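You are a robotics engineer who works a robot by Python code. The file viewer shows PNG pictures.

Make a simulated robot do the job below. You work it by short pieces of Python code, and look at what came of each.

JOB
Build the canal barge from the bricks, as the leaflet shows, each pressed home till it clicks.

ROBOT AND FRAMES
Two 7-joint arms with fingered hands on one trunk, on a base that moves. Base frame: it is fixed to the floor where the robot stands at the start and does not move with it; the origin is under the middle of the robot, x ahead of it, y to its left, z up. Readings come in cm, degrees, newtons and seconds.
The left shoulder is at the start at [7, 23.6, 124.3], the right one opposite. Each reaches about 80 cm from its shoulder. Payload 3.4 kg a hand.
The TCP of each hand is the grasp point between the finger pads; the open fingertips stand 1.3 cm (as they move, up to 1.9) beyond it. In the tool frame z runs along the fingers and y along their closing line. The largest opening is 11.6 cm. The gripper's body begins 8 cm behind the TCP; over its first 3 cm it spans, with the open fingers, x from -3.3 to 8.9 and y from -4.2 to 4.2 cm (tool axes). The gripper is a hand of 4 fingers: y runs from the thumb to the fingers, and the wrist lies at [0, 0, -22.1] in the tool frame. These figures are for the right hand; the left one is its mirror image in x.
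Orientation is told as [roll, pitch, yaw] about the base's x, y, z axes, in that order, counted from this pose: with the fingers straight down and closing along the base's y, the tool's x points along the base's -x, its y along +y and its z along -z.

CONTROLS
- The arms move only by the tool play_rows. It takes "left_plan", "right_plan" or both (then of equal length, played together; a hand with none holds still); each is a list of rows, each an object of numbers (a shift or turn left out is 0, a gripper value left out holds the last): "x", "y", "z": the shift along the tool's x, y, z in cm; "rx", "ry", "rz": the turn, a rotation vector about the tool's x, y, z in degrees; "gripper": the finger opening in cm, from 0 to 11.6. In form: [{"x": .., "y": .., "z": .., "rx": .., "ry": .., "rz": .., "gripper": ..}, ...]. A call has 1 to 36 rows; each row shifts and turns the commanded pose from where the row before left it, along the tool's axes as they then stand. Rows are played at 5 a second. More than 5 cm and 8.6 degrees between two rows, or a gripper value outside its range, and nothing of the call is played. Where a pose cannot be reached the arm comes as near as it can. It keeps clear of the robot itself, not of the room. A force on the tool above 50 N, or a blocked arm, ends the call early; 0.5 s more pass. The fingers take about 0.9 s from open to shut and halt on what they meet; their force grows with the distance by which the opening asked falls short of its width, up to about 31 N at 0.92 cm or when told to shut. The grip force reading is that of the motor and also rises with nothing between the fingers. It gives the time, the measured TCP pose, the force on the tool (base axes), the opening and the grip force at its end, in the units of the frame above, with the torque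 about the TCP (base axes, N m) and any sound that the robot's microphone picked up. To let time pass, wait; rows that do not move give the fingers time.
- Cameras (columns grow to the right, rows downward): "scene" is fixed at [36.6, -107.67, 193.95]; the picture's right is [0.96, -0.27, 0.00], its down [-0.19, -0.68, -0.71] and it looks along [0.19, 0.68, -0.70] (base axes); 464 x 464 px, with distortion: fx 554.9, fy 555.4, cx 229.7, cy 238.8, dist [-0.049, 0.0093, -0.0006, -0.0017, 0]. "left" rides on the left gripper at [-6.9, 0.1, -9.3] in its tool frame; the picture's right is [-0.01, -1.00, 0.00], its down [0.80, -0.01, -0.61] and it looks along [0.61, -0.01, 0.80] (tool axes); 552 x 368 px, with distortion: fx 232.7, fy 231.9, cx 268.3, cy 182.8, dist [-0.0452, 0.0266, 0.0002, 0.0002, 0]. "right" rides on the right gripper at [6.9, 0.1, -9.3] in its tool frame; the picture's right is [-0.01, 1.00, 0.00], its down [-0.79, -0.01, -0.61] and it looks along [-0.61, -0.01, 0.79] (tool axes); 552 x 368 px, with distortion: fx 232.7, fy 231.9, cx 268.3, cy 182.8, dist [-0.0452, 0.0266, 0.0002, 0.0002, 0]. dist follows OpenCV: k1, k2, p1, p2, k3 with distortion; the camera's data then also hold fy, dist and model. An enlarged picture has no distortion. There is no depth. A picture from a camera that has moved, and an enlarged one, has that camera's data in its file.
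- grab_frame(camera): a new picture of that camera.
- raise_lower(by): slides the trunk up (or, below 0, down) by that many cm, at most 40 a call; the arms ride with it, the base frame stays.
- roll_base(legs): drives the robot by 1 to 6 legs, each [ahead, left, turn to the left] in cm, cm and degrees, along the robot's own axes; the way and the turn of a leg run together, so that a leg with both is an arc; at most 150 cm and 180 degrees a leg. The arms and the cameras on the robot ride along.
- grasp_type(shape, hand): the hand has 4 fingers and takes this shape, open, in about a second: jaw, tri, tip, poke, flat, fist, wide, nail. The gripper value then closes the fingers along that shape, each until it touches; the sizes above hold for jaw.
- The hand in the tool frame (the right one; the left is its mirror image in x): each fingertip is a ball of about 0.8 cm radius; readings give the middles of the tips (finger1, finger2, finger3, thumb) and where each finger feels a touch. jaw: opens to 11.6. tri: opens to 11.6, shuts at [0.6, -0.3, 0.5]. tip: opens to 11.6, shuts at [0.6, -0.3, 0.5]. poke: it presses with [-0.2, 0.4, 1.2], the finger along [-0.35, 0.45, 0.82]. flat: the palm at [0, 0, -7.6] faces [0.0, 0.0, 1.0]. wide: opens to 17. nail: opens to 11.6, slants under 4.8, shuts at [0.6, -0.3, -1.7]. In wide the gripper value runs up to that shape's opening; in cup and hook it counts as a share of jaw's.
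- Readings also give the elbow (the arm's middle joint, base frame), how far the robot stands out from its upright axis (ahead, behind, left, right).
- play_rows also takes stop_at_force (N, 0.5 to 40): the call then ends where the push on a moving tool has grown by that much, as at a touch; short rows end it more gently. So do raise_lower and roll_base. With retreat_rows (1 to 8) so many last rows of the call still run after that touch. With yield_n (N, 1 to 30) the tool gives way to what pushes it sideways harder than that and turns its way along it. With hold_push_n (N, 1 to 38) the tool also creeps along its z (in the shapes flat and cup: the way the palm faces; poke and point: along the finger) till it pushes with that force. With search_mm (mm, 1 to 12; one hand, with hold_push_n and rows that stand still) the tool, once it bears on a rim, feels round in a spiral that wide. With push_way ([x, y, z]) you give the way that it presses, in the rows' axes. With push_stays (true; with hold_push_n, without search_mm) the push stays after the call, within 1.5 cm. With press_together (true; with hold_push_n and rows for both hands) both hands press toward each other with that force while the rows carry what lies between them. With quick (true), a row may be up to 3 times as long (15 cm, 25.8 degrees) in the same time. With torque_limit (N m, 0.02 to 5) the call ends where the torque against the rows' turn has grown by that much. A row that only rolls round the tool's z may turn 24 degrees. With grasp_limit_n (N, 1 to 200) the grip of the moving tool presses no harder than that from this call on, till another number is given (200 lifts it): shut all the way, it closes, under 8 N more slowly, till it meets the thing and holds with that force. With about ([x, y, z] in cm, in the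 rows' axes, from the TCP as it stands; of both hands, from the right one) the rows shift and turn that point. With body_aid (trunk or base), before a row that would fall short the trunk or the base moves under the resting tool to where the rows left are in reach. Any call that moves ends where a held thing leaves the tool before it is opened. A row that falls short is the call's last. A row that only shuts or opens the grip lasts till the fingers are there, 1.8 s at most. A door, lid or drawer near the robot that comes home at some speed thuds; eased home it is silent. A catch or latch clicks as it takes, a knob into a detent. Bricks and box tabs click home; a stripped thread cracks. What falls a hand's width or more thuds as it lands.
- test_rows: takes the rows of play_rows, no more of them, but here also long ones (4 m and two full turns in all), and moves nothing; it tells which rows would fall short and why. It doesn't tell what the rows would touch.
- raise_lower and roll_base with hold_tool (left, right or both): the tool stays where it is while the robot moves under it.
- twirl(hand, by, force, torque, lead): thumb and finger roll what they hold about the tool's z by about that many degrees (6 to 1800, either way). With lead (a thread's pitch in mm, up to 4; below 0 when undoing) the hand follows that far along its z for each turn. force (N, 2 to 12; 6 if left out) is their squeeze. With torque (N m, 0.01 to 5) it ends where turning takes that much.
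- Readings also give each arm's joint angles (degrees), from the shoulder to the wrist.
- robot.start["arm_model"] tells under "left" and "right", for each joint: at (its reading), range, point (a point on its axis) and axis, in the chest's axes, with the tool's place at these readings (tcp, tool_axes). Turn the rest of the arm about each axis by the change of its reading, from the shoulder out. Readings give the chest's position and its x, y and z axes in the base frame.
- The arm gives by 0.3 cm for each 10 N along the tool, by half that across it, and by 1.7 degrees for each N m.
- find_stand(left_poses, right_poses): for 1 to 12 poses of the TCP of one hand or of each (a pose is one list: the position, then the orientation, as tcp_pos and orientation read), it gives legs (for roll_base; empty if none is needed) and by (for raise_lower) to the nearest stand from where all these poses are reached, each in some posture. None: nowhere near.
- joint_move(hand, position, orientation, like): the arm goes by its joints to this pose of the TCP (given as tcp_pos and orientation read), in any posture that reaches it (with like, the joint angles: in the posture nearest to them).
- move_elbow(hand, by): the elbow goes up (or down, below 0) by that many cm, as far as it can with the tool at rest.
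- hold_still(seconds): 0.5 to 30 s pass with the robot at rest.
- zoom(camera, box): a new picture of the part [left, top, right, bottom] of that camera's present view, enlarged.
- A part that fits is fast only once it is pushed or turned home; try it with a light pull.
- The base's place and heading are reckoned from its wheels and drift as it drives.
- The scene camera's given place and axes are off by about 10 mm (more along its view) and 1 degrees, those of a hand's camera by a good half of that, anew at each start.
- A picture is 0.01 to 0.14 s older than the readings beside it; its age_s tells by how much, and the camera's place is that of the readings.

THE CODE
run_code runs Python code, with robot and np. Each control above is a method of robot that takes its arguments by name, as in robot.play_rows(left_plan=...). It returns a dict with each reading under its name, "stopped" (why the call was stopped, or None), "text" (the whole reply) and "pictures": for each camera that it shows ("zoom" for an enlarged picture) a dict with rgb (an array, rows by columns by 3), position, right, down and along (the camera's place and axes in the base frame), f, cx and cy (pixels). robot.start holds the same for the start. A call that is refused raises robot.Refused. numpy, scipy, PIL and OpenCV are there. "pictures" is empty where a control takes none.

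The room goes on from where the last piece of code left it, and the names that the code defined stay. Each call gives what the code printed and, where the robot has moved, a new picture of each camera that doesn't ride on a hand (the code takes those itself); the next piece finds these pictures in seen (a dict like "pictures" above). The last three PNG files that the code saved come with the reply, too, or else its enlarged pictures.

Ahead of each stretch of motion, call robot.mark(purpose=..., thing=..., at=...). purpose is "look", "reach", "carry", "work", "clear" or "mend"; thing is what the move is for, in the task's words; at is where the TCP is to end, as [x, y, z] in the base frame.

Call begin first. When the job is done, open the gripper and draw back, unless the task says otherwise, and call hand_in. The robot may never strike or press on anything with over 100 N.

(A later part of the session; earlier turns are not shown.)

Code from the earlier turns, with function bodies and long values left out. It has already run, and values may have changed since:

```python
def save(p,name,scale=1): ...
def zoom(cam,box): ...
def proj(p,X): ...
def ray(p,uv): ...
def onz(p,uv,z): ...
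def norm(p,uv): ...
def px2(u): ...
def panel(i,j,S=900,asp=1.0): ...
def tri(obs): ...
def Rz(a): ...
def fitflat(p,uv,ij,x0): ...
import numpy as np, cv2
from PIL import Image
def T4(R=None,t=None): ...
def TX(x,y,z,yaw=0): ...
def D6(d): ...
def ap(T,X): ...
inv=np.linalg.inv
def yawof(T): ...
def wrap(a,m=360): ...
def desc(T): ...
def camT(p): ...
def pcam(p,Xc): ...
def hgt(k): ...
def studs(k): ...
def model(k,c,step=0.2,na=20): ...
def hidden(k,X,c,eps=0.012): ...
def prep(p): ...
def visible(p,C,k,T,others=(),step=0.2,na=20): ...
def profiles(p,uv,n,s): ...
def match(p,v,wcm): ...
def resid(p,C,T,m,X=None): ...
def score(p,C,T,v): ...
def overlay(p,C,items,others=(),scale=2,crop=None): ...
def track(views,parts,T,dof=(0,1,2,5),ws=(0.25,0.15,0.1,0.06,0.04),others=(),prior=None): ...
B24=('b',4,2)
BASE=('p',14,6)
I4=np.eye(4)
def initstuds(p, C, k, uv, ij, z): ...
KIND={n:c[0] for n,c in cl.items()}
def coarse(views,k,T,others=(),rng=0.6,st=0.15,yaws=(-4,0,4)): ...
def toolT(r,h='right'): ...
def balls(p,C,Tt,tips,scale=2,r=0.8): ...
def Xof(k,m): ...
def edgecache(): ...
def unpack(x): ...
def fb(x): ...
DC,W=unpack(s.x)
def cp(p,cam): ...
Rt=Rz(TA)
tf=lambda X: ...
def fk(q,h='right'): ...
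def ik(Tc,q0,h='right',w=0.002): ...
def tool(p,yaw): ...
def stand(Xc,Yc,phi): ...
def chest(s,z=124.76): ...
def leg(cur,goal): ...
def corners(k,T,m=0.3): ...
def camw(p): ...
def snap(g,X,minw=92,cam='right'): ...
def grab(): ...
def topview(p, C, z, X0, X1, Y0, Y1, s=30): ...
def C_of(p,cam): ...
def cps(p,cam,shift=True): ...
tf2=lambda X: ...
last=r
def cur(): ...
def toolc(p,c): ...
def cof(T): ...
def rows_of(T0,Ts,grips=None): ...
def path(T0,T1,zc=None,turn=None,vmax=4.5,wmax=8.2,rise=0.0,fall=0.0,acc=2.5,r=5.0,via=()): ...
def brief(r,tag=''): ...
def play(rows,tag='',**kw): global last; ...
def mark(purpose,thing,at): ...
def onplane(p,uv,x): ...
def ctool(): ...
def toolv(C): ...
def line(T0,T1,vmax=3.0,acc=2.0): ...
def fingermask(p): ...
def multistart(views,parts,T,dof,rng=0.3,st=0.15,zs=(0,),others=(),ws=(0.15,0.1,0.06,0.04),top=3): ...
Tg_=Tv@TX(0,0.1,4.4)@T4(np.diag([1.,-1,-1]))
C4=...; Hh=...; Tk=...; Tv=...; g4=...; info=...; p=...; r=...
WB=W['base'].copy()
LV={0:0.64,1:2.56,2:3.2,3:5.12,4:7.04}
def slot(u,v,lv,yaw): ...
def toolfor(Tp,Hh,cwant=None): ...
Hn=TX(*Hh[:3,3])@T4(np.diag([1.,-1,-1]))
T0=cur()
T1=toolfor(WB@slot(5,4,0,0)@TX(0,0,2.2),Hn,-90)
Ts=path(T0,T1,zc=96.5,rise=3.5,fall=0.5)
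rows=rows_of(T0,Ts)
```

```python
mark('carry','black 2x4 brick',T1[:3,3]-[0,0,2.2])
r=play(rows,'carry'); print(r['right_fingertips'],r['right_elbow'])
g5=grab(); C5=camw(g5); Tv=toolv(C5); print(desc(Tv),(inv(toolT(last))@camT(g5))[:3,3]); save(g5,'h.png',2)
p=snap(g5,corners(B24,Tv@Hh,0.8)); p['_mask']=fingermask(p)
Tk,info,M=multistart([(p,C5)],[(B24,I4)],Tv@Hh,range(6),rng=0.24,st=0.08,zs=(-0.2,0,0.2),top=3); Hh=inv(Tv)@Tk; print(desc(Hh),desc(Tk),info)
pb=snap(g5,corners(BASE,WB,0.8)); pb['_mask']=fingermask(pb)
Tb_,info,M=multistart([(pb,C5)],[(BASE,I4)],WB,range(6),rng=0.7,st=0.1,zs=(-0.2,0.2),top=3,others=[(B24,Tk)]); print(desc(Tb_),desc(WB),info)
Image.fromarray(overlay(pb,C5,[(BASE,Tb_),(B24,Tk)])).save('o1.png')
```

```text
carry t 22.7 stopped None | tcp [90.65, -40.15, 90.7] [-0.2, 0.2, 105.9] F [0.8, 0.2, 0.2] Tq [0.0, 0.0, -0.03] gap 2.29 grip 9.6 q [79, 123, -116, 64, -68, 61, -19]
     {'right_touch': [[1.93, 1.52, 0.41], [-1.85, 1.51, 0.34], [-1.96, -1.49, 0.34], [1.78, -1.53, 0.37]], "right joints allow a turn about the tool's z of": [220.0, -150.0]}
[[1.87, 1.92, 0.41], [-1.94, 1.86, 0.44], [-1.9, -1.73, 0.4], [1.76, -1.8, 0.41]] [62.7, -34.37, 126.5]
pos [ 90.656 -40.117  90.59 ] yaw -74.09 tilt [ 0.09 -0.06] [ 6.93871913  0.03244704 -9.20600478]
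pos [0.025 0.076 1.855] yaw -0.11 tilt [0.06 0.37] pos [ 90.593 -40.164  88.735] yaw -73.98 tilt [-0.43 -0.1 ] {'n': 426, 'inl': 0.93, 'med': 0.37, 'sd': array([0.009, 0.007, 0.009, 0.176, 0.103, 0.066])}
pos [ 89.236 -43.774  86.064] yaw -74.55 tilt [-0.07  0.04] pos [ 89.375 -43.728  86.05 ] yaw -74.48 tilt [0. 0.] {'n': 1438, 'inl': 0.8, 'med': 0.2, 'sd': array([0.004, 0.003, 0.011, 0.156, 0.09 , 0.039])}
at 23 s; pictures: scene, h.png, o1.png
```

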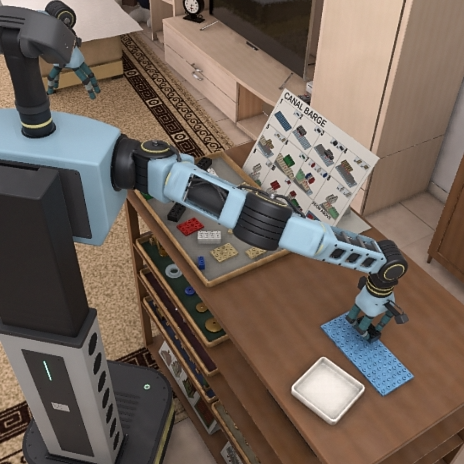

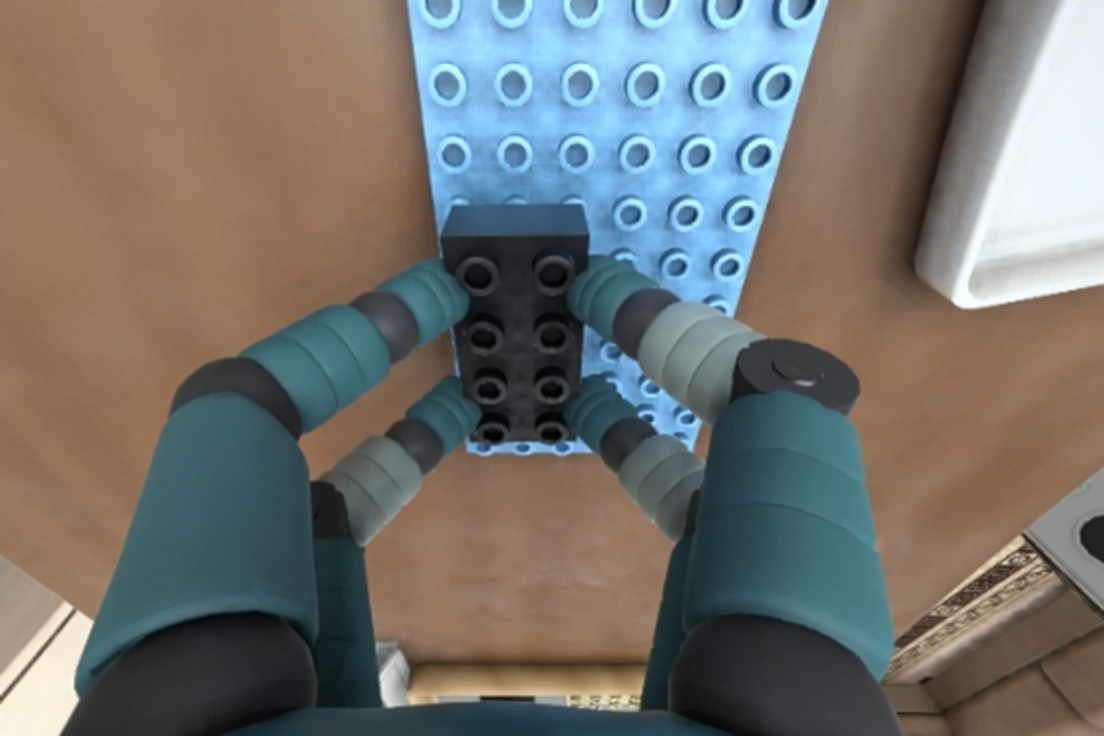

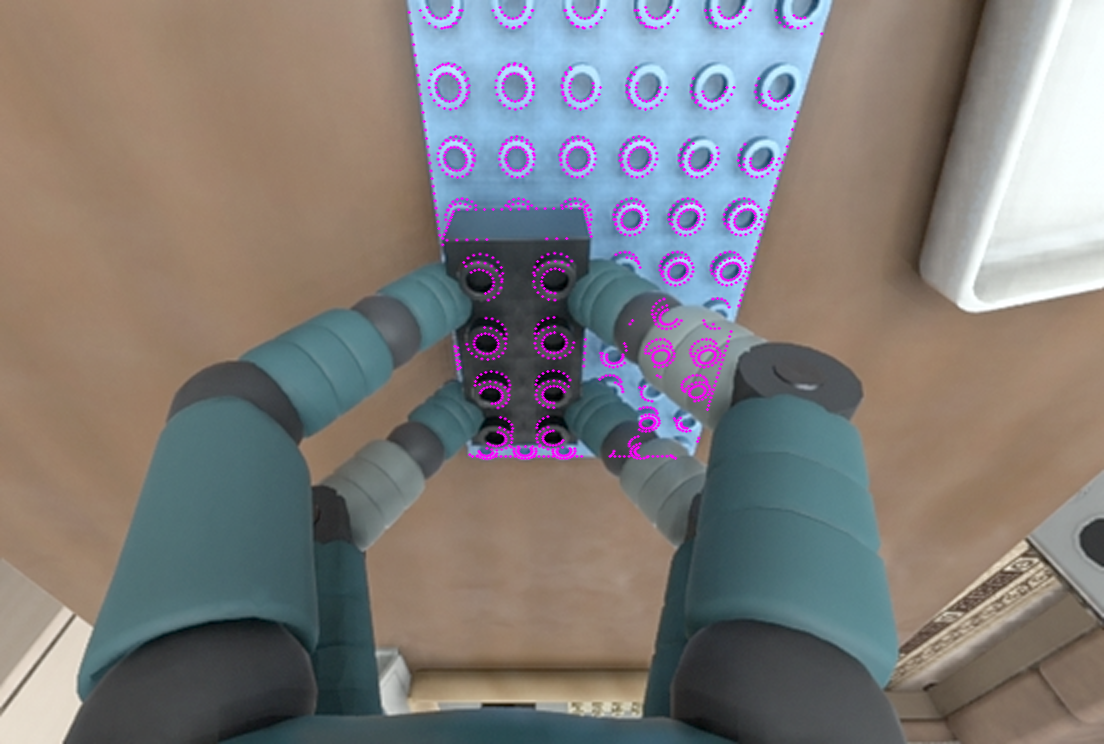

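```python
src=r'''
def capsules(tips,pad=0.0):
    out=[]
    for t in tips:
        t=np.array(t,float); s=np.sign(t[1]); pip=np.array([t[0],s*(5.05+0.085*abs(t[1])),-4.0]); mcp=np.array([t[0],s*3.4,-8.6])
        dip=t+(pip-t)*0.35
        out+=[(t,dip,0.84+pad),(dip,pip,1.05+pad),(pip,mcp,1.3+pad)]
    return out
def geomask(p,tips=None):
    tips=last['right_fingertips'] if tips is None else tips
    H,Wd=p['rgb'].shape[:2]; u,v=np.meshgrid(np.arange(0,Wd,2)+0.5,np.arange(0,H,2)+0.5)
    d=np.stack([(u-p['cx'])/p['f'],(v-p['cy'])/p['f'],np.ones_like(u)],-1); d/=np.linalg.norm(d,axis=2,keepdims=True); m=np.zeros(u.shape,bool); Ci=inv(ctool())
    for a,b,r_ in capsules(tips,0.06):
        for s in np.linspace(0,1,9):
            c=ap(Ci,a+(b-a)*s); t=d@c; m|=(t>0)&(c@c-t*t<r_*r_)
    return cv2.resize(m.astype(np.uint8),(Wd,H),interpolation=cv2.INTER_NEAREST)>0
def shot(g,X,minw=92):
    p=snap(g,X,minw)
    if p is not None: p['_mask']=geomask(p)
    return p
def relerr(Tp,Tslot):
    E=min([inv(Tslot@TX(0,0,0,a))@Tp for a in(0,180)],key=lambda E:abs(yawof(E)))
    return E
def plateviews(g,C,Tb):
    # two or three enlarged views that cover the visible part of the plate
    X=ap(Tb,[[x,y,z] for x in np.linspace(-11.4,11.4,20) for y in np.linspace(-5,5,7) for z in(0.6,3.0)]); Xc=ap(inv(C),X); ok=Xc[:,2]>2
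    uv=pcam(g,Xc[ok]); ins=(np.abs(Xc[ok,:2]).max(1)<1.5*Xc[ok,2])&(uv[:,0]>0)&(uv[:,0]<552)&(uv[:,1]>0)&(uv[:,1]<368); X=X[ok][ins]; uv=uv[ins]
    ext=uv.max(0)-uv.min(0); ax=0 if ext[0]/1.5>ext[1] else 1; mid=(uv[:,ax].max()+uv[:,ax].min())/2
    return [(q,C) for q in(shot(g,X[uv[:,ax]<mid+8]),shot(g,X[uv[:,ax]>mid-8])) if q is not None]
'''
open('lib4.py','w').write(src); exec(src)
BUILT=[(BASE,I4)]
p=shot(g5,corners(B24,Tk,0.6)); vs=plateviews(g5,C5,Tb_)
Tk,info,M=track([(p,C5)],[(B24,I4)],Tk,dof=range(6),ws=(0.08,0.05,0.03,0.03)); print(desc(inv(Tv)@Tk),info)
Tb_,info,M=track(vs,BUILT,Tb_,dof=range(6),ws=(0.1,0.06,0.04,0.03),others=[(B24,Tk)]); print(desc(Tb_),info)
print('error',desc(relerr(Tk,Tb_@slot(5,4,0,0))))
for i,(q,C) in enumerate(vs): Image.fromarray(overlay(q,C,[(BASE,Tb_),(B24,Tk)])).save(f'o{i}.png')
```

```text
pos [0.017 0.073 1.865] yaw -0.09 tilt [0.07 0.42] {'n': 406, 'inl': 0.94, 'med': 0.38, 'sd': array([0.009, 0.007, 0.009, 0.178, 0.105, 0.066])}
pos [ 89.228 -43.761  86.075] yaw -74.57 tilt [-0.01 -0.06] {'n': 1398, 'inl': 0.92, 'med': 0.33, 'sd': array([0.002, 0.001, 0.005, 0.059, 0.032, 0.015])}
error pos [0.085 0.677 2.006] yaw 0.57 tilt [-0.06 -0.46]
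at 23 s; pictures: o0.png, o1.png
```

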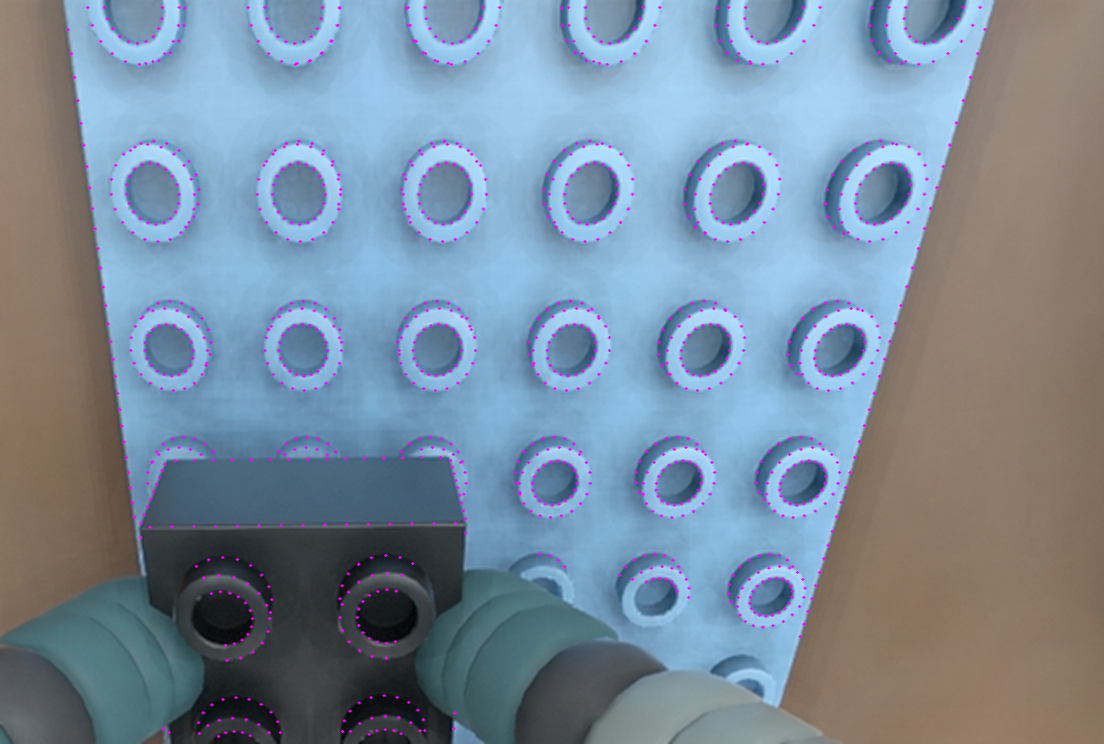

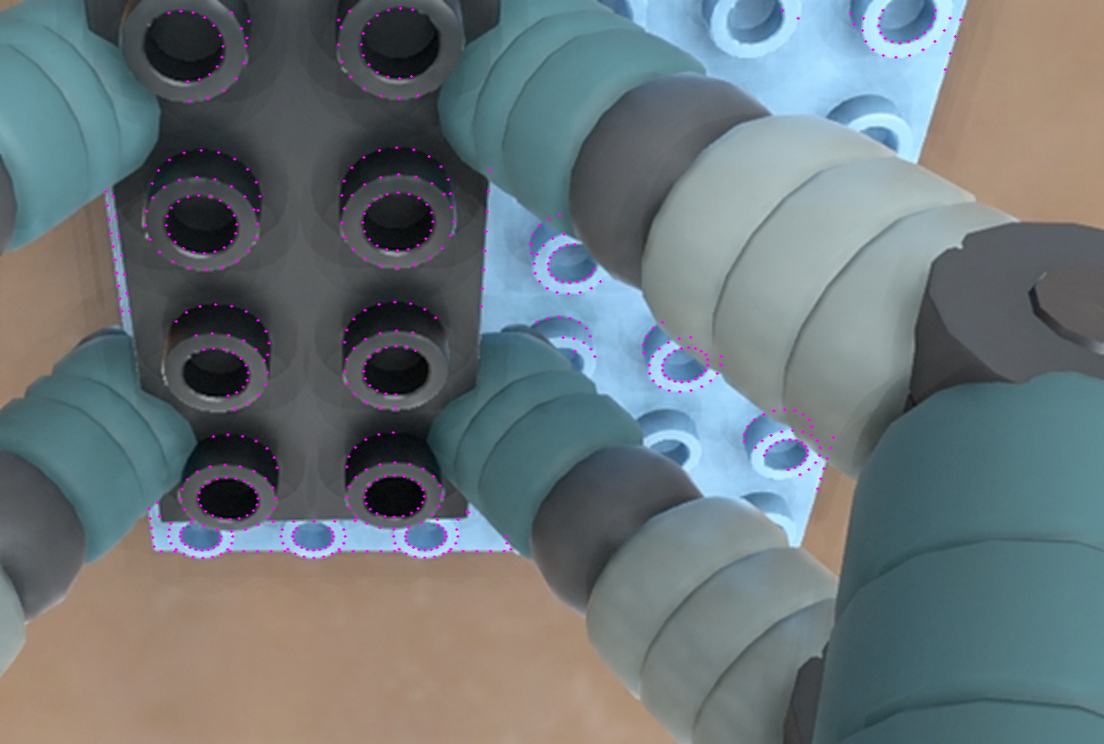

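```python
src=r'''
def measure(k,Hh,Tb,rng=0.24,rngb=0.4,show=True,hdof=range(6),prior=None):
    g=grab(); C=camw(g); Tv=toolv(C)
    p=shot(g,corners(k,Tv@Hh,0.6))
    Tk,i1,M=multistart([(p,C)],[(k,I4)],Tv@Hh,hdof,rng=rng,st=0.08,zs=(-0.15,0,0.15),top=3,ws=(0.12,0.08,0.05,0.03,0.03))
    vs=plateviews(g,C,Tb)
    Tb2,i2,M=multistart(vs,BUILT,Tb,range(6),rng=rngb,st=0.1,zs=(-0.2,0,0.2),top=2,others=[(k,Tk)],ws=(0.15,0.1,0.06,0.04,0.03))
    H2=inv(Tv)@Tk
    print('  held',desc(H2),{a:i1[a] for a in('n','inl','med')},'| plate',desc(Tb2),{a:i2[a] for a in('n','inl','med')})
    if show: Image.fromarray(overlay(p,C,[(k,Tk)]+[(k2,Tb2@L) for k2,L in BUILT])).save('o1.png')
    return dict(g=g,C=C,Tv=Tv,Tk=Tk,Tb=Tb2,Hh=H2,ok=i1['inl']>0.6 and i2['inl']>0.6,p=p,vs=vs)
def aligned(m,S,dz,level=False):
    "tool pose that brings the held piece in line, dz above its place"
    Tslot=m['Tb']@S; E=relerr(m['Tk'],Tslot)
    E2=TX(0,0,dz) if level else T4(Rz(-yawof(E))@E[:3,:3],[0,0,dz])
    return Tslot@E2@inv(E)@inv(Tslot)@m['Tv']
'''
open('lib5.py','w').write(src); exec(src)
m=dict(Tv=Tv,Tk=Tk,Tb=Tb_,Hh=inv(Tv)@Tk); S=slot(5,4,0,0)
T1=aligned(m,S,0.65); rows=rows_of(Tv,line(Tv,T1,vmax=1.2)); print(rows)
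play(rows,'align')
m=measure(B24,m['Hh'],m['Tb']); print('error',desc(relerr(m['Tk'],m['Tb']@S)))
```

```text
[{'x': -0.0087, 'y': 0.0632, 'z': 0.1265, 'rx': -0.0001, 'ry': 0.0, 'rz': 0.0533}, {'x': -0.0382, 'y': 0.2786, 'z': 0.5579, 'rx': -0.0006, 'ry': 0.0002, 'rz': 0.235}, {'x': -0.0366, 'y': 0.2753, 'z': 0.5512, 'rx': -0.0006, 'ry': 0.0002, 'rz': 0.2322}, {'x': -0.0077, 'y': 0.0599, 'z': 0.1198, 'rx': -0.0001, 'ry': 0.0, 'rz': 0.0504}]
align t 23.8 stopped None | tcp [89.78, -40.27, 89.24] [-0.3, 0.1, 105.3] F [0.2, 0.2, -1.2] Tq [0.01, 0.05, -0.01] gap 2.29 grip 9.3 q [79, 124, -118, 65, -67, 59, -18]
     {'right_touch': [[1.94, 1.6, 0.35], [-1.93, 1.67, 0.44], [-1.93, -1.46, 0.4], [1.78, -1.5, 0.41]], "right joints allow a turn about the tool's z of": [220.0, -150.0]}
  held pos [0.011 0.075 1.872] yaw -0.15 tilt [0.12 0.34] {'n': 406, 'inl': 0.92, 'med': 0.41} | plate pos [ 89.133 -43.785  85.938] yaw -74.59 tilt [-0.02 -0.08] {'n': 1588, 'inl': 0.92, 'med': 0.32}
error pos [-0.08  -0.165  0.767] yaw 0.14 tilt [ 0.06 -0.43]
at 24 s; pictures: scene, o1.png
```

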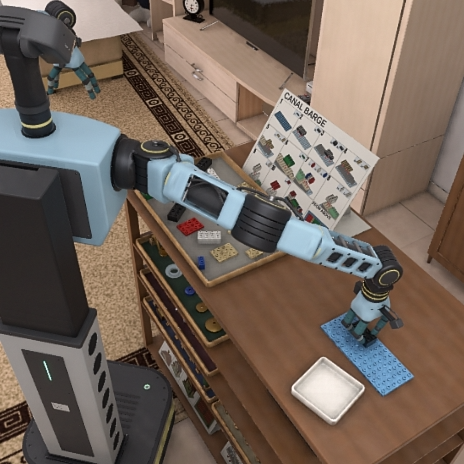

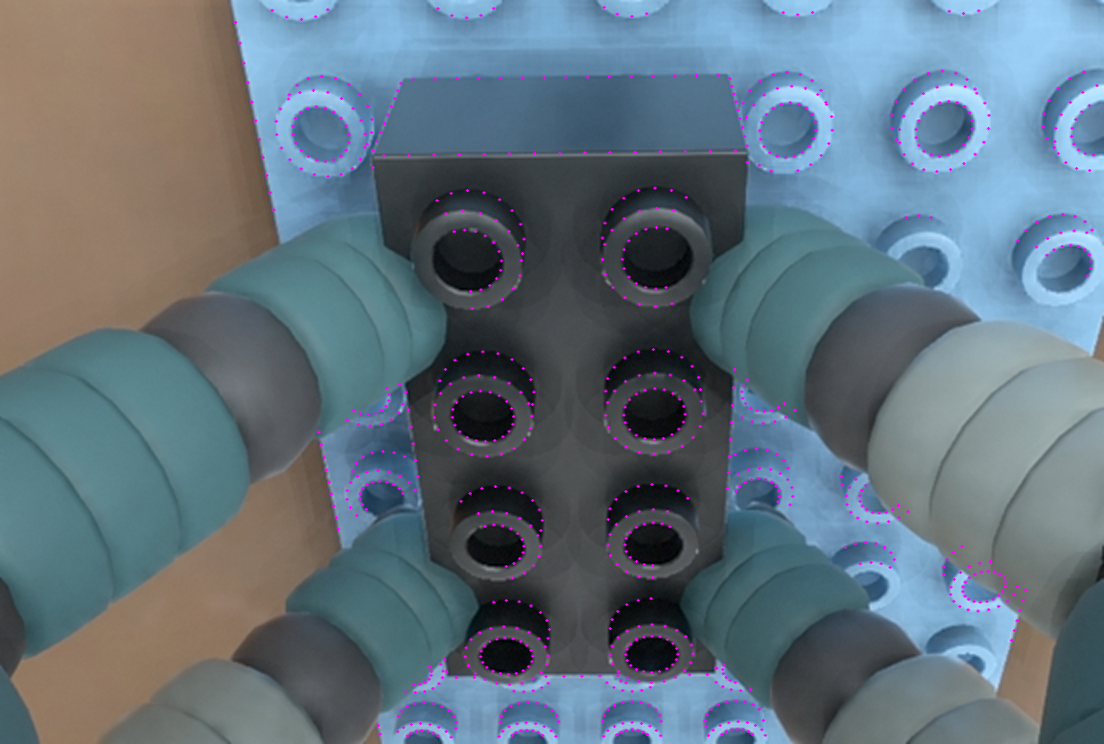

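```python
T1=aligned(m,S,0.40); Tv=m['Tv']; rows=rows_of(Tv,line(Tv,T1,vmax=1.2)); print(rows)
play(rows,'align')
m=measure(B24,m['Hh'],m['Tb']); print('error',desc(relerr(m['Tk'],m['Tb']@S)))
```

```text
[{'x': 0.0406, 'y': -0.084, 'z': 0.1872, 'rx': -0.0001, 'ry': 0.0001, 'rz': 0.0724}, {'x': 0.0389, 'y': -0.0807, 'z': 0.1799, 'rx': -0.0001, 'ry': 0.0001, 'rz': 0.0696}]
align t 24.5 stopped None | tcp [89.92, -40.34, 89.01] [-0.2, 0.0, 105.1] F [-0.6, 0.5, 0.3] Tq [0.02, 0.02, -0.02] gap 2.29 grip 9.4 q [80, 123, -119, 64, -67, 59, -19]
     {'right_touch': [[1.87, 1.59, 0.36], [-1.82, 1.64, 0.38], [-1.89, -1.5, 0.39], [1.83, -1.51, 0.44]], "right joints allow a turn about the tool's z of": [210.0, -150.0]}
  held pos [0.015 0.078 1.868] yaw -0.14 tilt [0.08 0.29] {'n': 405, 'inl': 0.93, 'med': 0.41} | plate pos [ 89.16  -43.952  86.05 ] yaw -74.91 tilt [-0.03 -0.08] {'n': 1616, 'inl': 0.91, 'med': 0.32}
error pos [-0.051 -0.049  0.445] yaw 0.13 tilt [ 0.07 -0.34]
at 25 s; pictures: scene, o1.png
```

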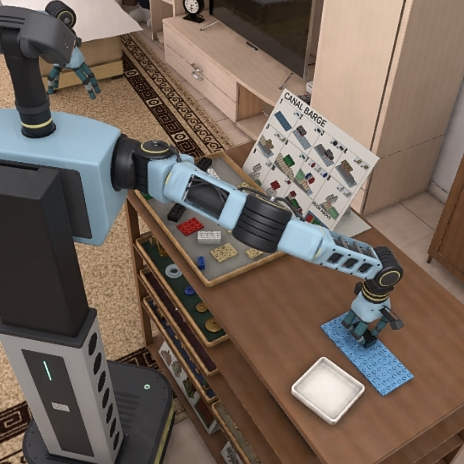

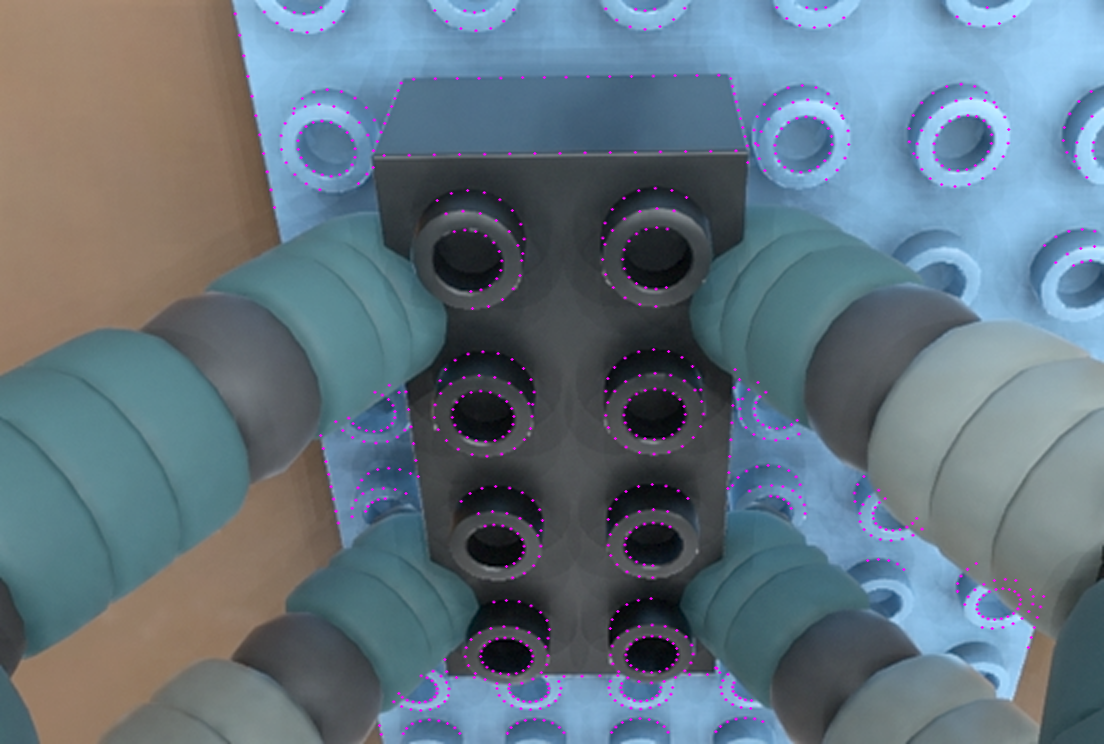

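```python
mark('work','black 2x4 brick',m['Tv'][:3,3]-[0,0,0.45])
r=play([{'z':0},{'z':0}],'press',hold_push_n=15,search_mm=2); print(r['text'])
m=measure(B24,m['Hh'],m['Tb'],rng=0.32); print('error',desc(relerr(m['Tk'],m['Tb']@S)))
```

```text
press t 41.6 stopped None | tcp [90.09, -39.94, 88.79] [-0.2, 0.0, 105.0] F [-0.2, -0.1, -0.5] Tq [-0.01, -0.02, -0.01] gap 2.26 grip 9.4 q [78, 122, -120, 64, -64, 58, -19]
     {'right_mean force': [0.17, -0.03, 3.53], 'right_touch': [[1.93, 1.49, 0.43], [-1.93, 1.55, 0.38], [-1.9, -1.56, 0.39], [1.75, -1.45, 0.42]], "right joints allow a turn about the tool's z of": [210.0, -150.0], 'the right tool went since the first touch': [0.17, 0.27, 0.01]}
time_s: 41.6
left_tcp_pos: [33.42, 47.67, 113.05]
left_orientation: [0.1, 0.0, 63.2]
left_contact_force: [-0.5, 0.3, 1.3]
left_mean force: [0.06, -0.01, 0.04]
left_wrist_torque: [-0.02, -0.01, -0.02]
left_finger_gap: 11.58
left_grip_force: 0.1
left_shape: jaw
left_fingertips: [[-1.94, 6.6, 0.48], [1.94, 6.65, 0.47], [1.91, -6.52, 0.47], [-1.9, -6.54, 0.59]]
left_joint angles: [100.9, 31.0, -90.5, 73.4, -81.9, 97.6, -47.0]
left_elbow: [5.27, 36.23, 129.71]
right_tcp_pos: [90.09, -39.94, 88.79]
right_orientation: [-0.2, 0.0, 105.0]
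right_contact_force: [-0.2, -0.1, -0.5]
right_mean force: [0.17, -0.03, 3.53]
right_wrist_torque: [-0.01, -0.02, -0.01]
right_finger_gap: 2.26
right_grip_force: 9.4
right_shape: tip
right_fingertips: [[1.87, 1.92, 0.41], [-1.94, 1.86, 0.44], [-1.9, -1.73, 0.4], [1.76, -1.8, 0.41]]
right_touch: [[1.93, 1.49, 0.43], [-1.93, 1.55, 0.38], [-1.9, -1.56, 0.39], [1.75, -1.45, 0.42]]
right_joint angles: [78.1, 122.1, -119.8, 64.2, -64.4, 57.7, -18.8]
right_elbow: [63.22, -34.28, 126.36]
right joints allow a turn about the tool's z of: [210.0, -150.0]
the right tool went since the first touch: [0.17, 0.27, 0.01]
trunk travel left (down, up): [-75.8, 18.2]
robot x, y, heading: [22.68, -7.7, 63.2]
stands out: [64.0, 26.5, 40.4, 81.8]
chest position: [23.45, -9.3, 125.38]
chest axes: [[0.4513, 0.8923, 0.0072], [-0.8923, 0.4512, 0.0106], [0.0062, -0.0112, 0.9999]]
  held pos [0.007 0.078 1.858] yaw -0.09 tilt [0.03 0.37] {'n': 404, 'inl': 0.92, 'med': 0.41} | plate pos [ 89.33  -43.488  86.012] yaw -74.88 tilt [-0.16 -0.07] {'n': 1682, 'inl': 0.91, 'med': 0.3}
error pos [-0.041 -0.003  0.269] yaw 0.04 tilt [ 0.12 -0.44]
at 42 s; pictures: scene, o1.png
```

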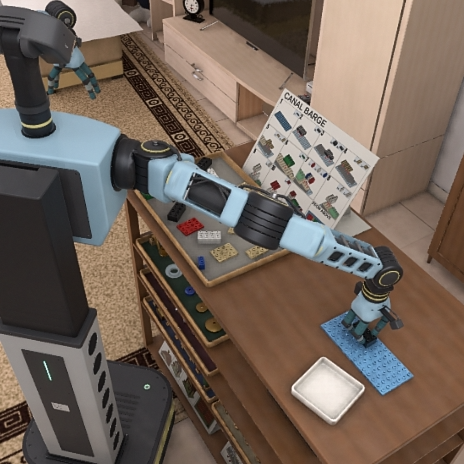

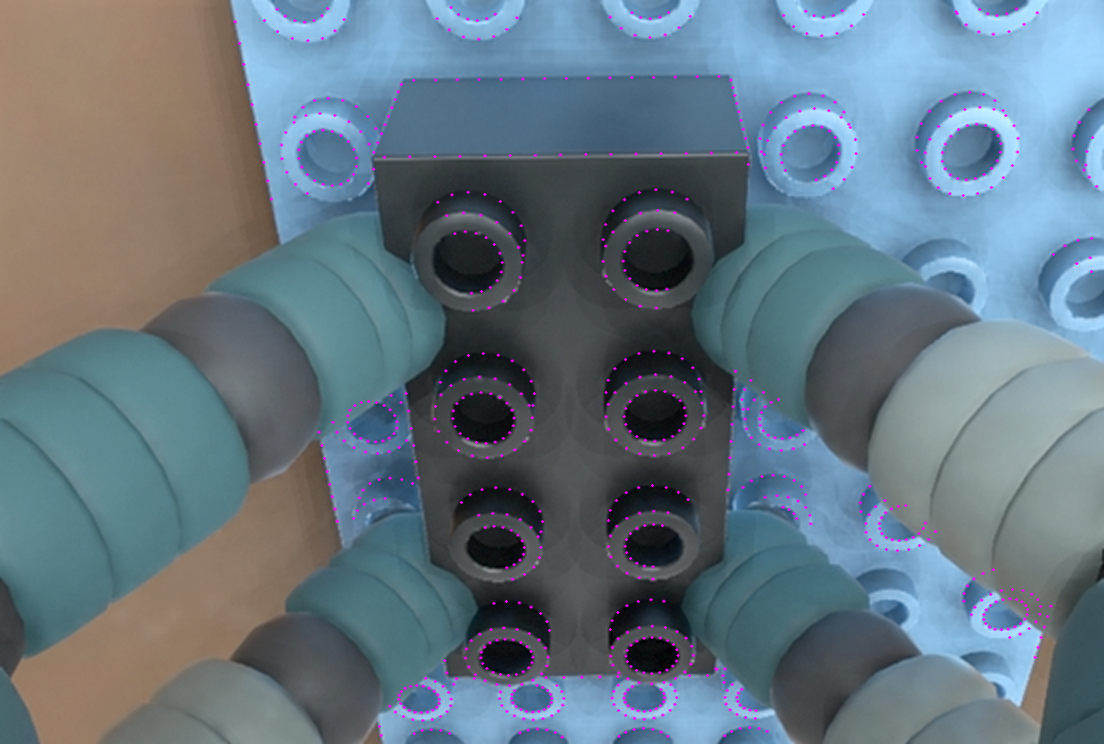

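```python
r=play([{'z':0}]*6,'press',hold_push_n=20); print([l for l in r['text'].split('\n') if not l.startswith('left')][-12:]); print(r['right_fingertips'])
m=measure(B24,m['Hh'],m['Tb'],rng=0.32); print('error',desc(relerr(m['Tk'],m['Tb']@S)))
```

```text
press t 43.3 stopped None | tcp [90.05, -40.06, 88.74] [-0.4, 0.1, 105.0] F [-0.8, 0.9, 18.5] Tq [0.01, 0.03, 0.03] gap 2.31 grip 10.1 q [79, 121, -121, 62, -64, 58, -20]
     {'right_mean force': [0.37, -0.58, 15.69], 'right_touch': [[1.93, 1.63, 0.34], [-1.86, 1.63, 0.36], [-1.93, -1.47, 0.33], [1.82, -1.57, 0.41]], "right joints allow a turn about the tool's z of": [210.0, -150.0]}
['right_grip_force: 10.1', 'right_shape: tip', 'right_fingertips: [[1.86, 1.84, 0.38], [-1.94, 1.86, 0.44], [-1.9, -1.73, 0.4], [1.78, -1.76, 0.33]]', 'right_touch: [[1.93, 1.63, 0.34], [-1.86, 1.63, 0.36], [-1.93, -1.47, 0.33], [1.82, -1.57, 0.41]]', 'right_joint angles: [79.4, 121.0, -121.4, 62.2, -63.6, 57.5, -19.7]', 'right_elbow: [63.61, -34.18, 126.01]', "right joints allow a turn about the tool's z of: [210.0, -150.0]", 'trunk travel left (down, up): [-75.8, 18.2]', 'robot x, y, heading: [22.68, -7.7, 63.2]', 'stands out: [64.0, 26.5, 40.8, 81.7]', 'chest position: [23.07, -9.06, 125.52]', 'chest axes: [[0.4514, 0.8923, 0.0074], [-0.8923, 0.4513, 0.0064], [0.0024, -0.0095, 1.0]]']
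[[1.86, 1.84, 0.38], [-1.94, 1.86, 0.44], [-1.9, -1.73, 0.4], [1.78, -1.76, 0.33]]
  held pos [-0.002  0.087  1.74 ] yaw -0.24 tilt [-0.02  0.15] {'n': 400, 'inl': 0.9, 'med': 0.44} | plate pos [ 89.373 -43.51   86.062] yaw -74.84 tilt [-0.11 -0.09] {'n': 1642, 'inl': 0.92, 'med': 0.29}
error pos [-0.045 -0.001  0.225] yaw 0.04 tilt [-0.05 -0.44]
at 43 s; pictures: scene, o1.png
```

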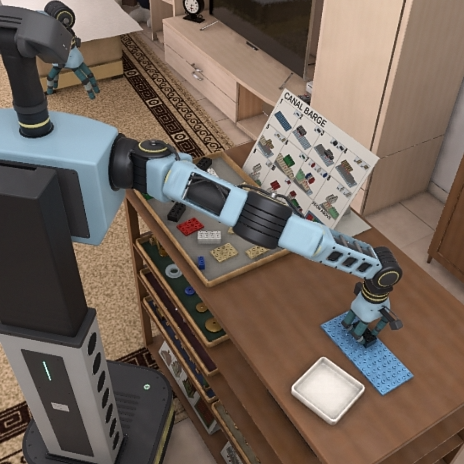

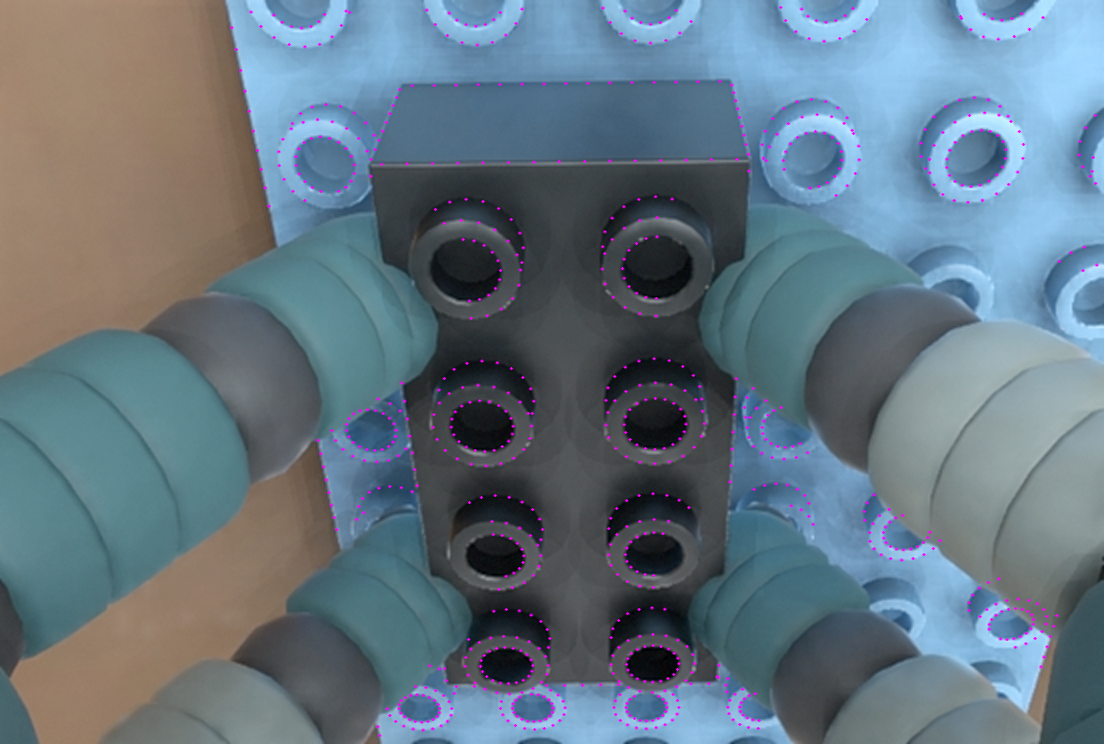

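```python
r=play([{'z':0}]*7,'press',hold_push_n=30); print(r['right_fingertips'])
m=measure(B24,m['Hh'],m['Tb'],rng=0.32); print('error',desc(relerr(m['Tk'],m['Tb']@S)))
```

```text
press t 44.8 stopped None | tcp [90.09, -40.01, 88.39] [-0.5, 0.0, 105.0] F [-0.4, 1.4, 29.4] Tq [0.08, 0.08, 0.02] gap 2.39 grip 9.3 q [81, 120, -123, 61, -63, 57, -21]
     {'right_mean force': [-0.39, 1.26, 23.38], 'right_touch': [[1.92, 1.64, 0.4], [-1.88, 1.65, 0.5], [-1.88, -1.54, 0.35], [1.82, -1.55, 0.43]], "right joints allow a turn about the tool's z of": [210.0, -150.0], 'heard': 'click'}
[[1.86, 1.84, 0.38], [-1.91, 1.78, 0.44], [-1.9, -1.73, 0.4], [1.78, -1.76, 0.33]]
  held pos [-0.011  0.086  1.619] yaw -0.23 tilt [ 0.29 -0.35] {'n': 394, 'inl': 0.9, 'med': 0.45} | plate pos [ 89.284 -43.517  86.054] yaw -74.85 tilt [-0.02 -0.05] {'n': 1674, 'inl': 0.92, 'med': 0.29}
error pos [-0.041 -0.004 -0.046] yaw 0.07 tilt [0.25 0.03]
at 45 s; pictures: scene, o1.png
```

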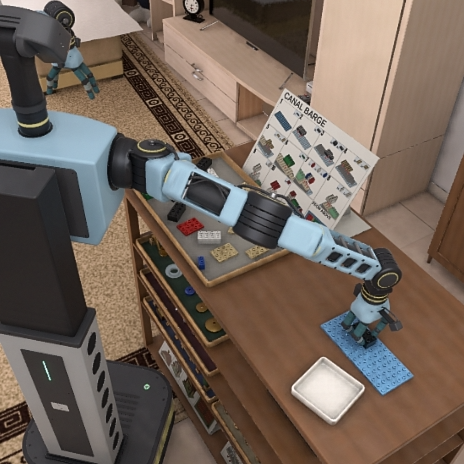

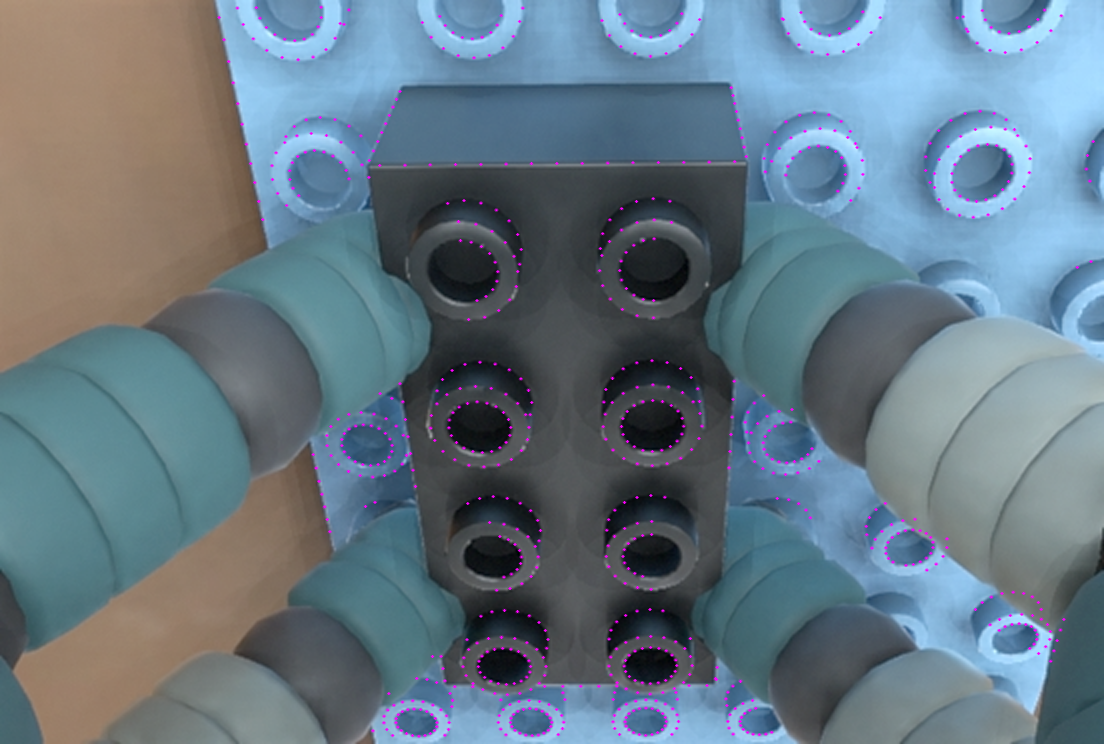

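```python
BUILT.append((B24,S)); WB=m['Tb'].copy(); WB=TX(*WB[:3,3],yawof(WB))
src=r'''
def sdist(k,T,X):
    L=ap(inv(T),X); a=k[1]*0.8-0.02; b=k[2]*0.8-0.02; h={'b':1.92,'p':0.64,'s':1.92,'w':3.84}[k[0]]
    q=np.abs(L-[0,0,h/2])-[a,b,h/2]; d=np.linalg.norm(np.maximum(q,0),axis=1)+np.minimum(q.max(1),0)
    if k[0]=='s':
        n=np.array([0,-(h-0.35),b]); n/=np.linalg.norm(n); d=np.maximum(d,(L-[0,0,h])@n)
    Sd=studs(k); rr=np.linalg.norm(L[:,None,:2]-Sd[None],axis=2).min(1)-0.46; zz=np.abs(L[:,2]-h-0.185)-0.185
    return np.minimum(d,np.hypot(np.maximum(rr,0),np.maximum(zz,0))+np.minimum(np.maximum(rr,zz),0))
WALL=dict(x0=52.95,x1=85.45,y0=-29.35,y1=19.15,z=1.65)
def rimdist(X,zf):
    L=X@Rt; d=np.minimum(np.minimum(L[:,0]-WALL['x0'],WALL['x1']-L[:,0]),np.minimum(L[:,1]-WALL['y0'],WALL['y1']-L[:,1]))
    return np.hypot(np.maximum(d,0),np.maximum(X[:,2]-zf-WALL['z'],0))+np.minimum(d,0)*(X[:,2]<zf+WALL['z'])
def tipsat(gap,gap2=None):
    gap2=gap if gap2 is None else gap2
    return [[1.9,gap/2+.8,.43],[-1.9,gap2/2+.8,.43],[-1.9,-gap2/2-.8,.43],[1.9,-gap/2-.8,.43]]
def room(Tt,tips,things,zf=None):
    X=[];R=[]
    for a,b,r_ in capsules(tips,-0.04):
        for s in np.linspace(0,1,5): X.append(a+(b-a)*s); R.append(r_)
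    X=ap(Tt,np.array(X)); R=np.array(R); out={n:(sdist(k,T,X)-R).min() for n,(k,T) in things.items()}
    if zf is not None: out['rim']=(rimdist(X,zf)-R).min()
    return sorted([(round(float(v),2),n) for n,v in out.items()])[:2]
FLIP=T4(np.diag([1.,-1,-1]))
def grasp(Tp,a,xo=0.0,hc=1.25,tilt=0.0,off=0.0):
    """tool pose: its x points a degrees in the piece's frame; the tips at tool x=xo take the piece, off cm from its middle along that x, hc over its foot; tilt lifts the other pair"""
    return Tp@TX(0,0,hc,a)@TX(off,0,0)@FLIP@D6([0,0,0,0,-np.sign(xo)*tilt,0])@TX(-xo,0,-0.43)
'''
open('lib6.py','w').write(src); exec(src)
W['T23']=TX(79.85,21.65,86.68,-64.4); ZF=86.62
for n in W:
    if n!='base': W[n][2,3]=ZF
TRAY=[n for n in W if n not in('base','K2')]
def others(n,gone=()): return {q:(KIND[q],W[q]) for q in TRAY if q!=n and q not in gone}
gone=[]
for n,hc,tilt in(('K3',1.25,0),('K4',1.25,0),('K5',1.25,0),('K1',1.25,0),('K6',1.25,0),('Ta',.8,6),('Tb',.8,6),('Tc',.8,6),('T23',.8,6),('G1',1.25,0),('G2',1.25,0),('bl',1.25,0),('wh',1.25,0),('re',1.25,0),('Wa',1.25,0),('Wb',1.25,0),('WN',2.5,0)):
    k=KIND[n]; L=k[1]*1.6-0.05
    if n=='K6': gone=['K1','K3','K4','K5']
    if n=='Ta': gone+=['K6','T34']
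    if n=='G1': gone+=['Ta','Tb','Tc','T23']
    if n=='bl': gone+=['G1','G2']
    if n=='Wa': gone+=['bl','wh','re']
    for a in((90,-90,0,180) if n=='K6' else (90,-90)):
        off=0.7*np.sign(a) if k[0]=='s' else 0
        Tg=grasp(W[n],a,-1.9,hc,tilt,off); print(n,'free side',round(cof(Tg)),'open',room(Tg,tipsat(L+1.1),others(n,gone),ZF),'shut',room(Tg,tipsat(L-1.5,L),others(n,gone),ZF))
```

```text
K3 free side 172 open [(0.57, 'K4'), (1.43, 'rim')] shut [(0.89, 'K4'), (2.22, 'rim')]
K3 free side -8 open [(-0.56, 'K1'), (1.84, 'WN')] shut [(0.09, 'K1'), (1.82, 'WN')]
K4 free side -163 open [(-0.89, 'G2'), (0.27, 'K5')] shut [(-0.61, 'G2'), (0.95, 'K5')]
K4 free side 17 open [(0.97, 'G1'), (1.55, 'K5')] shut [(1.68, 'K5'), (1.73, 'K3')]
K5 free side 129 open [(-1.15, 'rim'), (-0.52, 'K4')] shut [(-0.22, 'rim'), (0.27, 'K4')]
K5 free side -51 open [(-0.47, 'R34'), (0.93, 'G1')] shut [(-0.56, 'R34'), (1.41, 'rim')]
K1 free side 121 open [(-3.36, 'rim'), (1.32, 'K3')] shut [(-2.74, 'rim'), (1.59, 'K3')]
K1 free side -59 open [(-0.55, 'WN'), (-0.11, 'rim')] shut [(-0.47, 'WN'), (0.15, 'rim')]
K6 free side 121 open [(-0.13, 'Tc'), (-0.03, 'Wb')] shut [(0.25, 'rim'), (0.53, 'Wb')]
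K6 free side -59 open [(-3.21, 'rim'), (1.9, 'Tc')] shut [(-2.59, 'rim'), (2.13, 'Tc')]
K6 free side 31 open [(-1.02, 'rim'), (-0.11, 'Wb')] shut [(-0.59, 'rim'), (0.26, 'Wb')]
K6 free side -149 open [(-2.98, 'rim'), (-0.44, 'Tc')] shut [(-1.95, 'rim'), (0.22, 'Tc')]
Ta free side 62 open [(-0.61, 'T23'), (0.16, 'G1')] shut [(0.02, 'T23'), (0.54, 'G1')]
Ta free side -118 open [(-0.9, 'wh'), (0.16, 'G1')] shut [(-0.17, 'wh'), (0.57, 'G1')]
Tb free side 130 open [(-0.27, 'Wa'), (1.6, 'wh')] shut [(0.43, 'Wa'), (1.82, 'wh')]
Tb free side -50 open [(1.06, 'wh'), (1.08, 'Wb')] shut [(0.82, 'Wb'), (1.76, 'wh')]
Tc free side 95 open [(1.74, 'Wb'), (2.38, 'rim')] shut [(2.21, 'Wb'), (2.41, 'rim')]
Tc free side -85 open [(-1.06, 'rim'), (4.44, 'Wb')] shut [(-0.96, 'rim'), (4.6, 'Wb')]
T23 free side 10 open [(-2.46, 'rim'), (1.52, 're')] shut [(-2.23, 'rim'), (1.77, 're')]
T23 free side -170 open [(0.02, 'Ta'), (0.92, 'rim')] shut [(-0.3, 'Ta'), (0.98, 'rim')]
G1 free side -147 open [(3.69, 'R34'), (7.68, 'Wa')] shut [(3.12, 'R34'), (7.55, 'WN')]
G1 free side 33 open [(4.67, 'WN'), (7.08, 'R34')] shut [(3.84, 'WN'), (6.86, 'R34')]
G2 free side 179 open [(-2.94, 'rim'), (11.03, 'G1')] shut [(-2.92, 'rim'), (11.08, 'G1')]
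G2 free side -1 open [(0.61, 'rim'), (7.92, 'G1')] shut [(0.87, 'rim'), (8.1, 'G1')]
bl free side 157 open [(-3.8, 'rim'), (3.57, 'Wa')] shut [(-3.34, 'rim'), (3.66, 'Wa')]
bl free side -23 open [(-0.29, 'rim'), (3.13, 'Wa')] shut [(-0.1, 'rim'), (3.34, 'Wa')]
wh free side 162 open [(1.0, 'Wb'), (1.1, 're')] shut [(1.17, 're'), (1.34, 'Wb')]
wh free side -18 open [(-0.9, 're'), (1.0, 'Wb')] shut [(-1.12, 're'), (1.34, 'Wb')]
re free side -179 open [(-1.11, 'wh'), (2.41, 'rim')] shut [(-1.47, 'wh'), (2.42, 'rim')]
re free side 1 open [(-1.36, 'rim'), (2.5, 'wh')] shut [(-1.34, 'rim'), (2.32, 'wh')]
Wa free side 60 open [(-0.38, 'R34'), (3.5, 'rim')] shut [(-0.29, 'R34'), (3.81, 'rim')]
Wa free side -120 open [(1.61, 'R34'), (1.68, 'rim')] shut [(1.94, 'R34'), (2.39, 'rim')]
Wb free side 60 open [(-0.2, 'rim'), (8.76, 'Wa')] shut [(0.63, 'rim'), (8.8, 'Wa')]
Wb free side -120 open [(1.54, 'rim'), (8.13, 'Wa')] shut [(1.84, 'rim'), (8.24, 'Wa')]
WN free side -7 open [(4.94, 'rim'), (13.71, 'R34')] shut [(5.1, 'rim'), (13.92, 'R34')]
WN free side 173 open [(6.45, 'rim'), (10.9, 'R34')] shut [(7.18, 'rim'), (11.47, 'R34')]
at 45 s; pictures: none, as the robot has not moved
```

```python
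src=r'''
def level(T): return tool(T[:3,3],yawof(T)+180)
def leave(Th,thing,w_open,w_next,zc=96.5,turn=None,rise=3.0,relief=None,at=None,test=False,first=None,via=()):
    "take the push off, open, and go on to the hover Th in one flow"
    F=last['right_contact_force'][2]; T0=cur()
    up=0.028*F if relief is None else relief
    rows=[]
    if up>0.05:
        d=T0[:3,:3].T@np.array([0,0,up]); rows.append(dict(x=float(d[0]),y=float(d[1]),z=float(d[2])))
    if w_open is not None: rows.append({'gripper':w_open})
    Ts=path(T0,Th,zc=zc,rise=rise,fall=0.3,turn=turn,via=via); n=len(Ts)
    w0=w_open if w_open is not None else last['right_finger_gap']
    gr=np.interp(np.arange(n),[3,min(n-3,9)],[w0,w_next]); rows+=rows_of(T0,Ts,gr)
    t=robot.test_rows(right_plan=rows)['text'].split('\n')[0]
    if test or not t.startswith('every row'): print(len(rows),t); return rows
    mark('reach',thing,Th[:3,3] if at is None else at)
    play(rows,'to '+thing); return None
def lookat(n,near=3,rng=0.9,show=True,dof=(0,1,2,5)):
    "the piece n in the present picture; the map of the tray is shifted to agree"
    g=grab(); C=camw(g); Tv=toolv(C); k=KIND[n]
    oth=[(KIND[q],W[q]) for q in TRAY if q!=n and np.linalg.norm(W[q][:3,3]-W[n][:3,3])<9]
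    p=shot(g,corners(k,W[n],1.3))
    T,info,M=multistart([(p,C)],[(k,I4)],W[n],dof,rng=rng,st=0.075,zs=(-0.2,0,0.2),top=4,others=oth,ws=(0.12,0.08,0.05,0.04))
    print('  ',n,'in tool',desc(inv(Tv)@T),'moved',(T[:3,3]-W[n][:3,3]).round(2),round(wrap(yawof(T)-yawof(W[n])),2),{a:info[a] for a in('n','inl','med')})
    if show: Image.fromarray(overlay(p,C,[(k,T)])).save('o1.png')
    return dict(g=g,C=C,Tv=Tv,T=T,ok=info['inl']>0.6,D=T@inv(W[n]),p=p)
def roomv(L,n,Tg,tips):
    # clearance, with the map moved as the picture says
    return room(inv(L['D'])@Tg,tips,others(n),ZF)
'''
open('lib7.py','w').write(src); exec(src)
Tg=grasp(W['K4'],-90,-1.9,1.2); print(cof(Tg))
Th=T4(None,[0,0,4.0])@Tg
leave(Th,'black 2x4 brick',4.3,7.5,at=Tg[:3,3])
L=lookat('K4')
```

```text
16.798202825303918
to black 2x4 brick t 51.9 stopped None | tcp [57.81, 25.36, 91.64] [-0.1, -0.5, -147.5] F [-0.4, -0.4, -1.0] Tq [0.02, 0.0, 0.0] gap 7.41 grip 0.1 q [63, 41, -77, 99, -110, 88, -3]
     {"right joints allow a turn about the tool's z of": [180.0, -170.0]}
   K4 in tool pos [-2.643 -1.276  5.56 ] yaw -92.53 tilt [-0.51 -0.13] moved [-1.41  0.46 -0.39] 2.6 {'n': 549, 'inl': 0.04, 'med': 0.56}
at 52 s; pictures: scene, o1.png
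```

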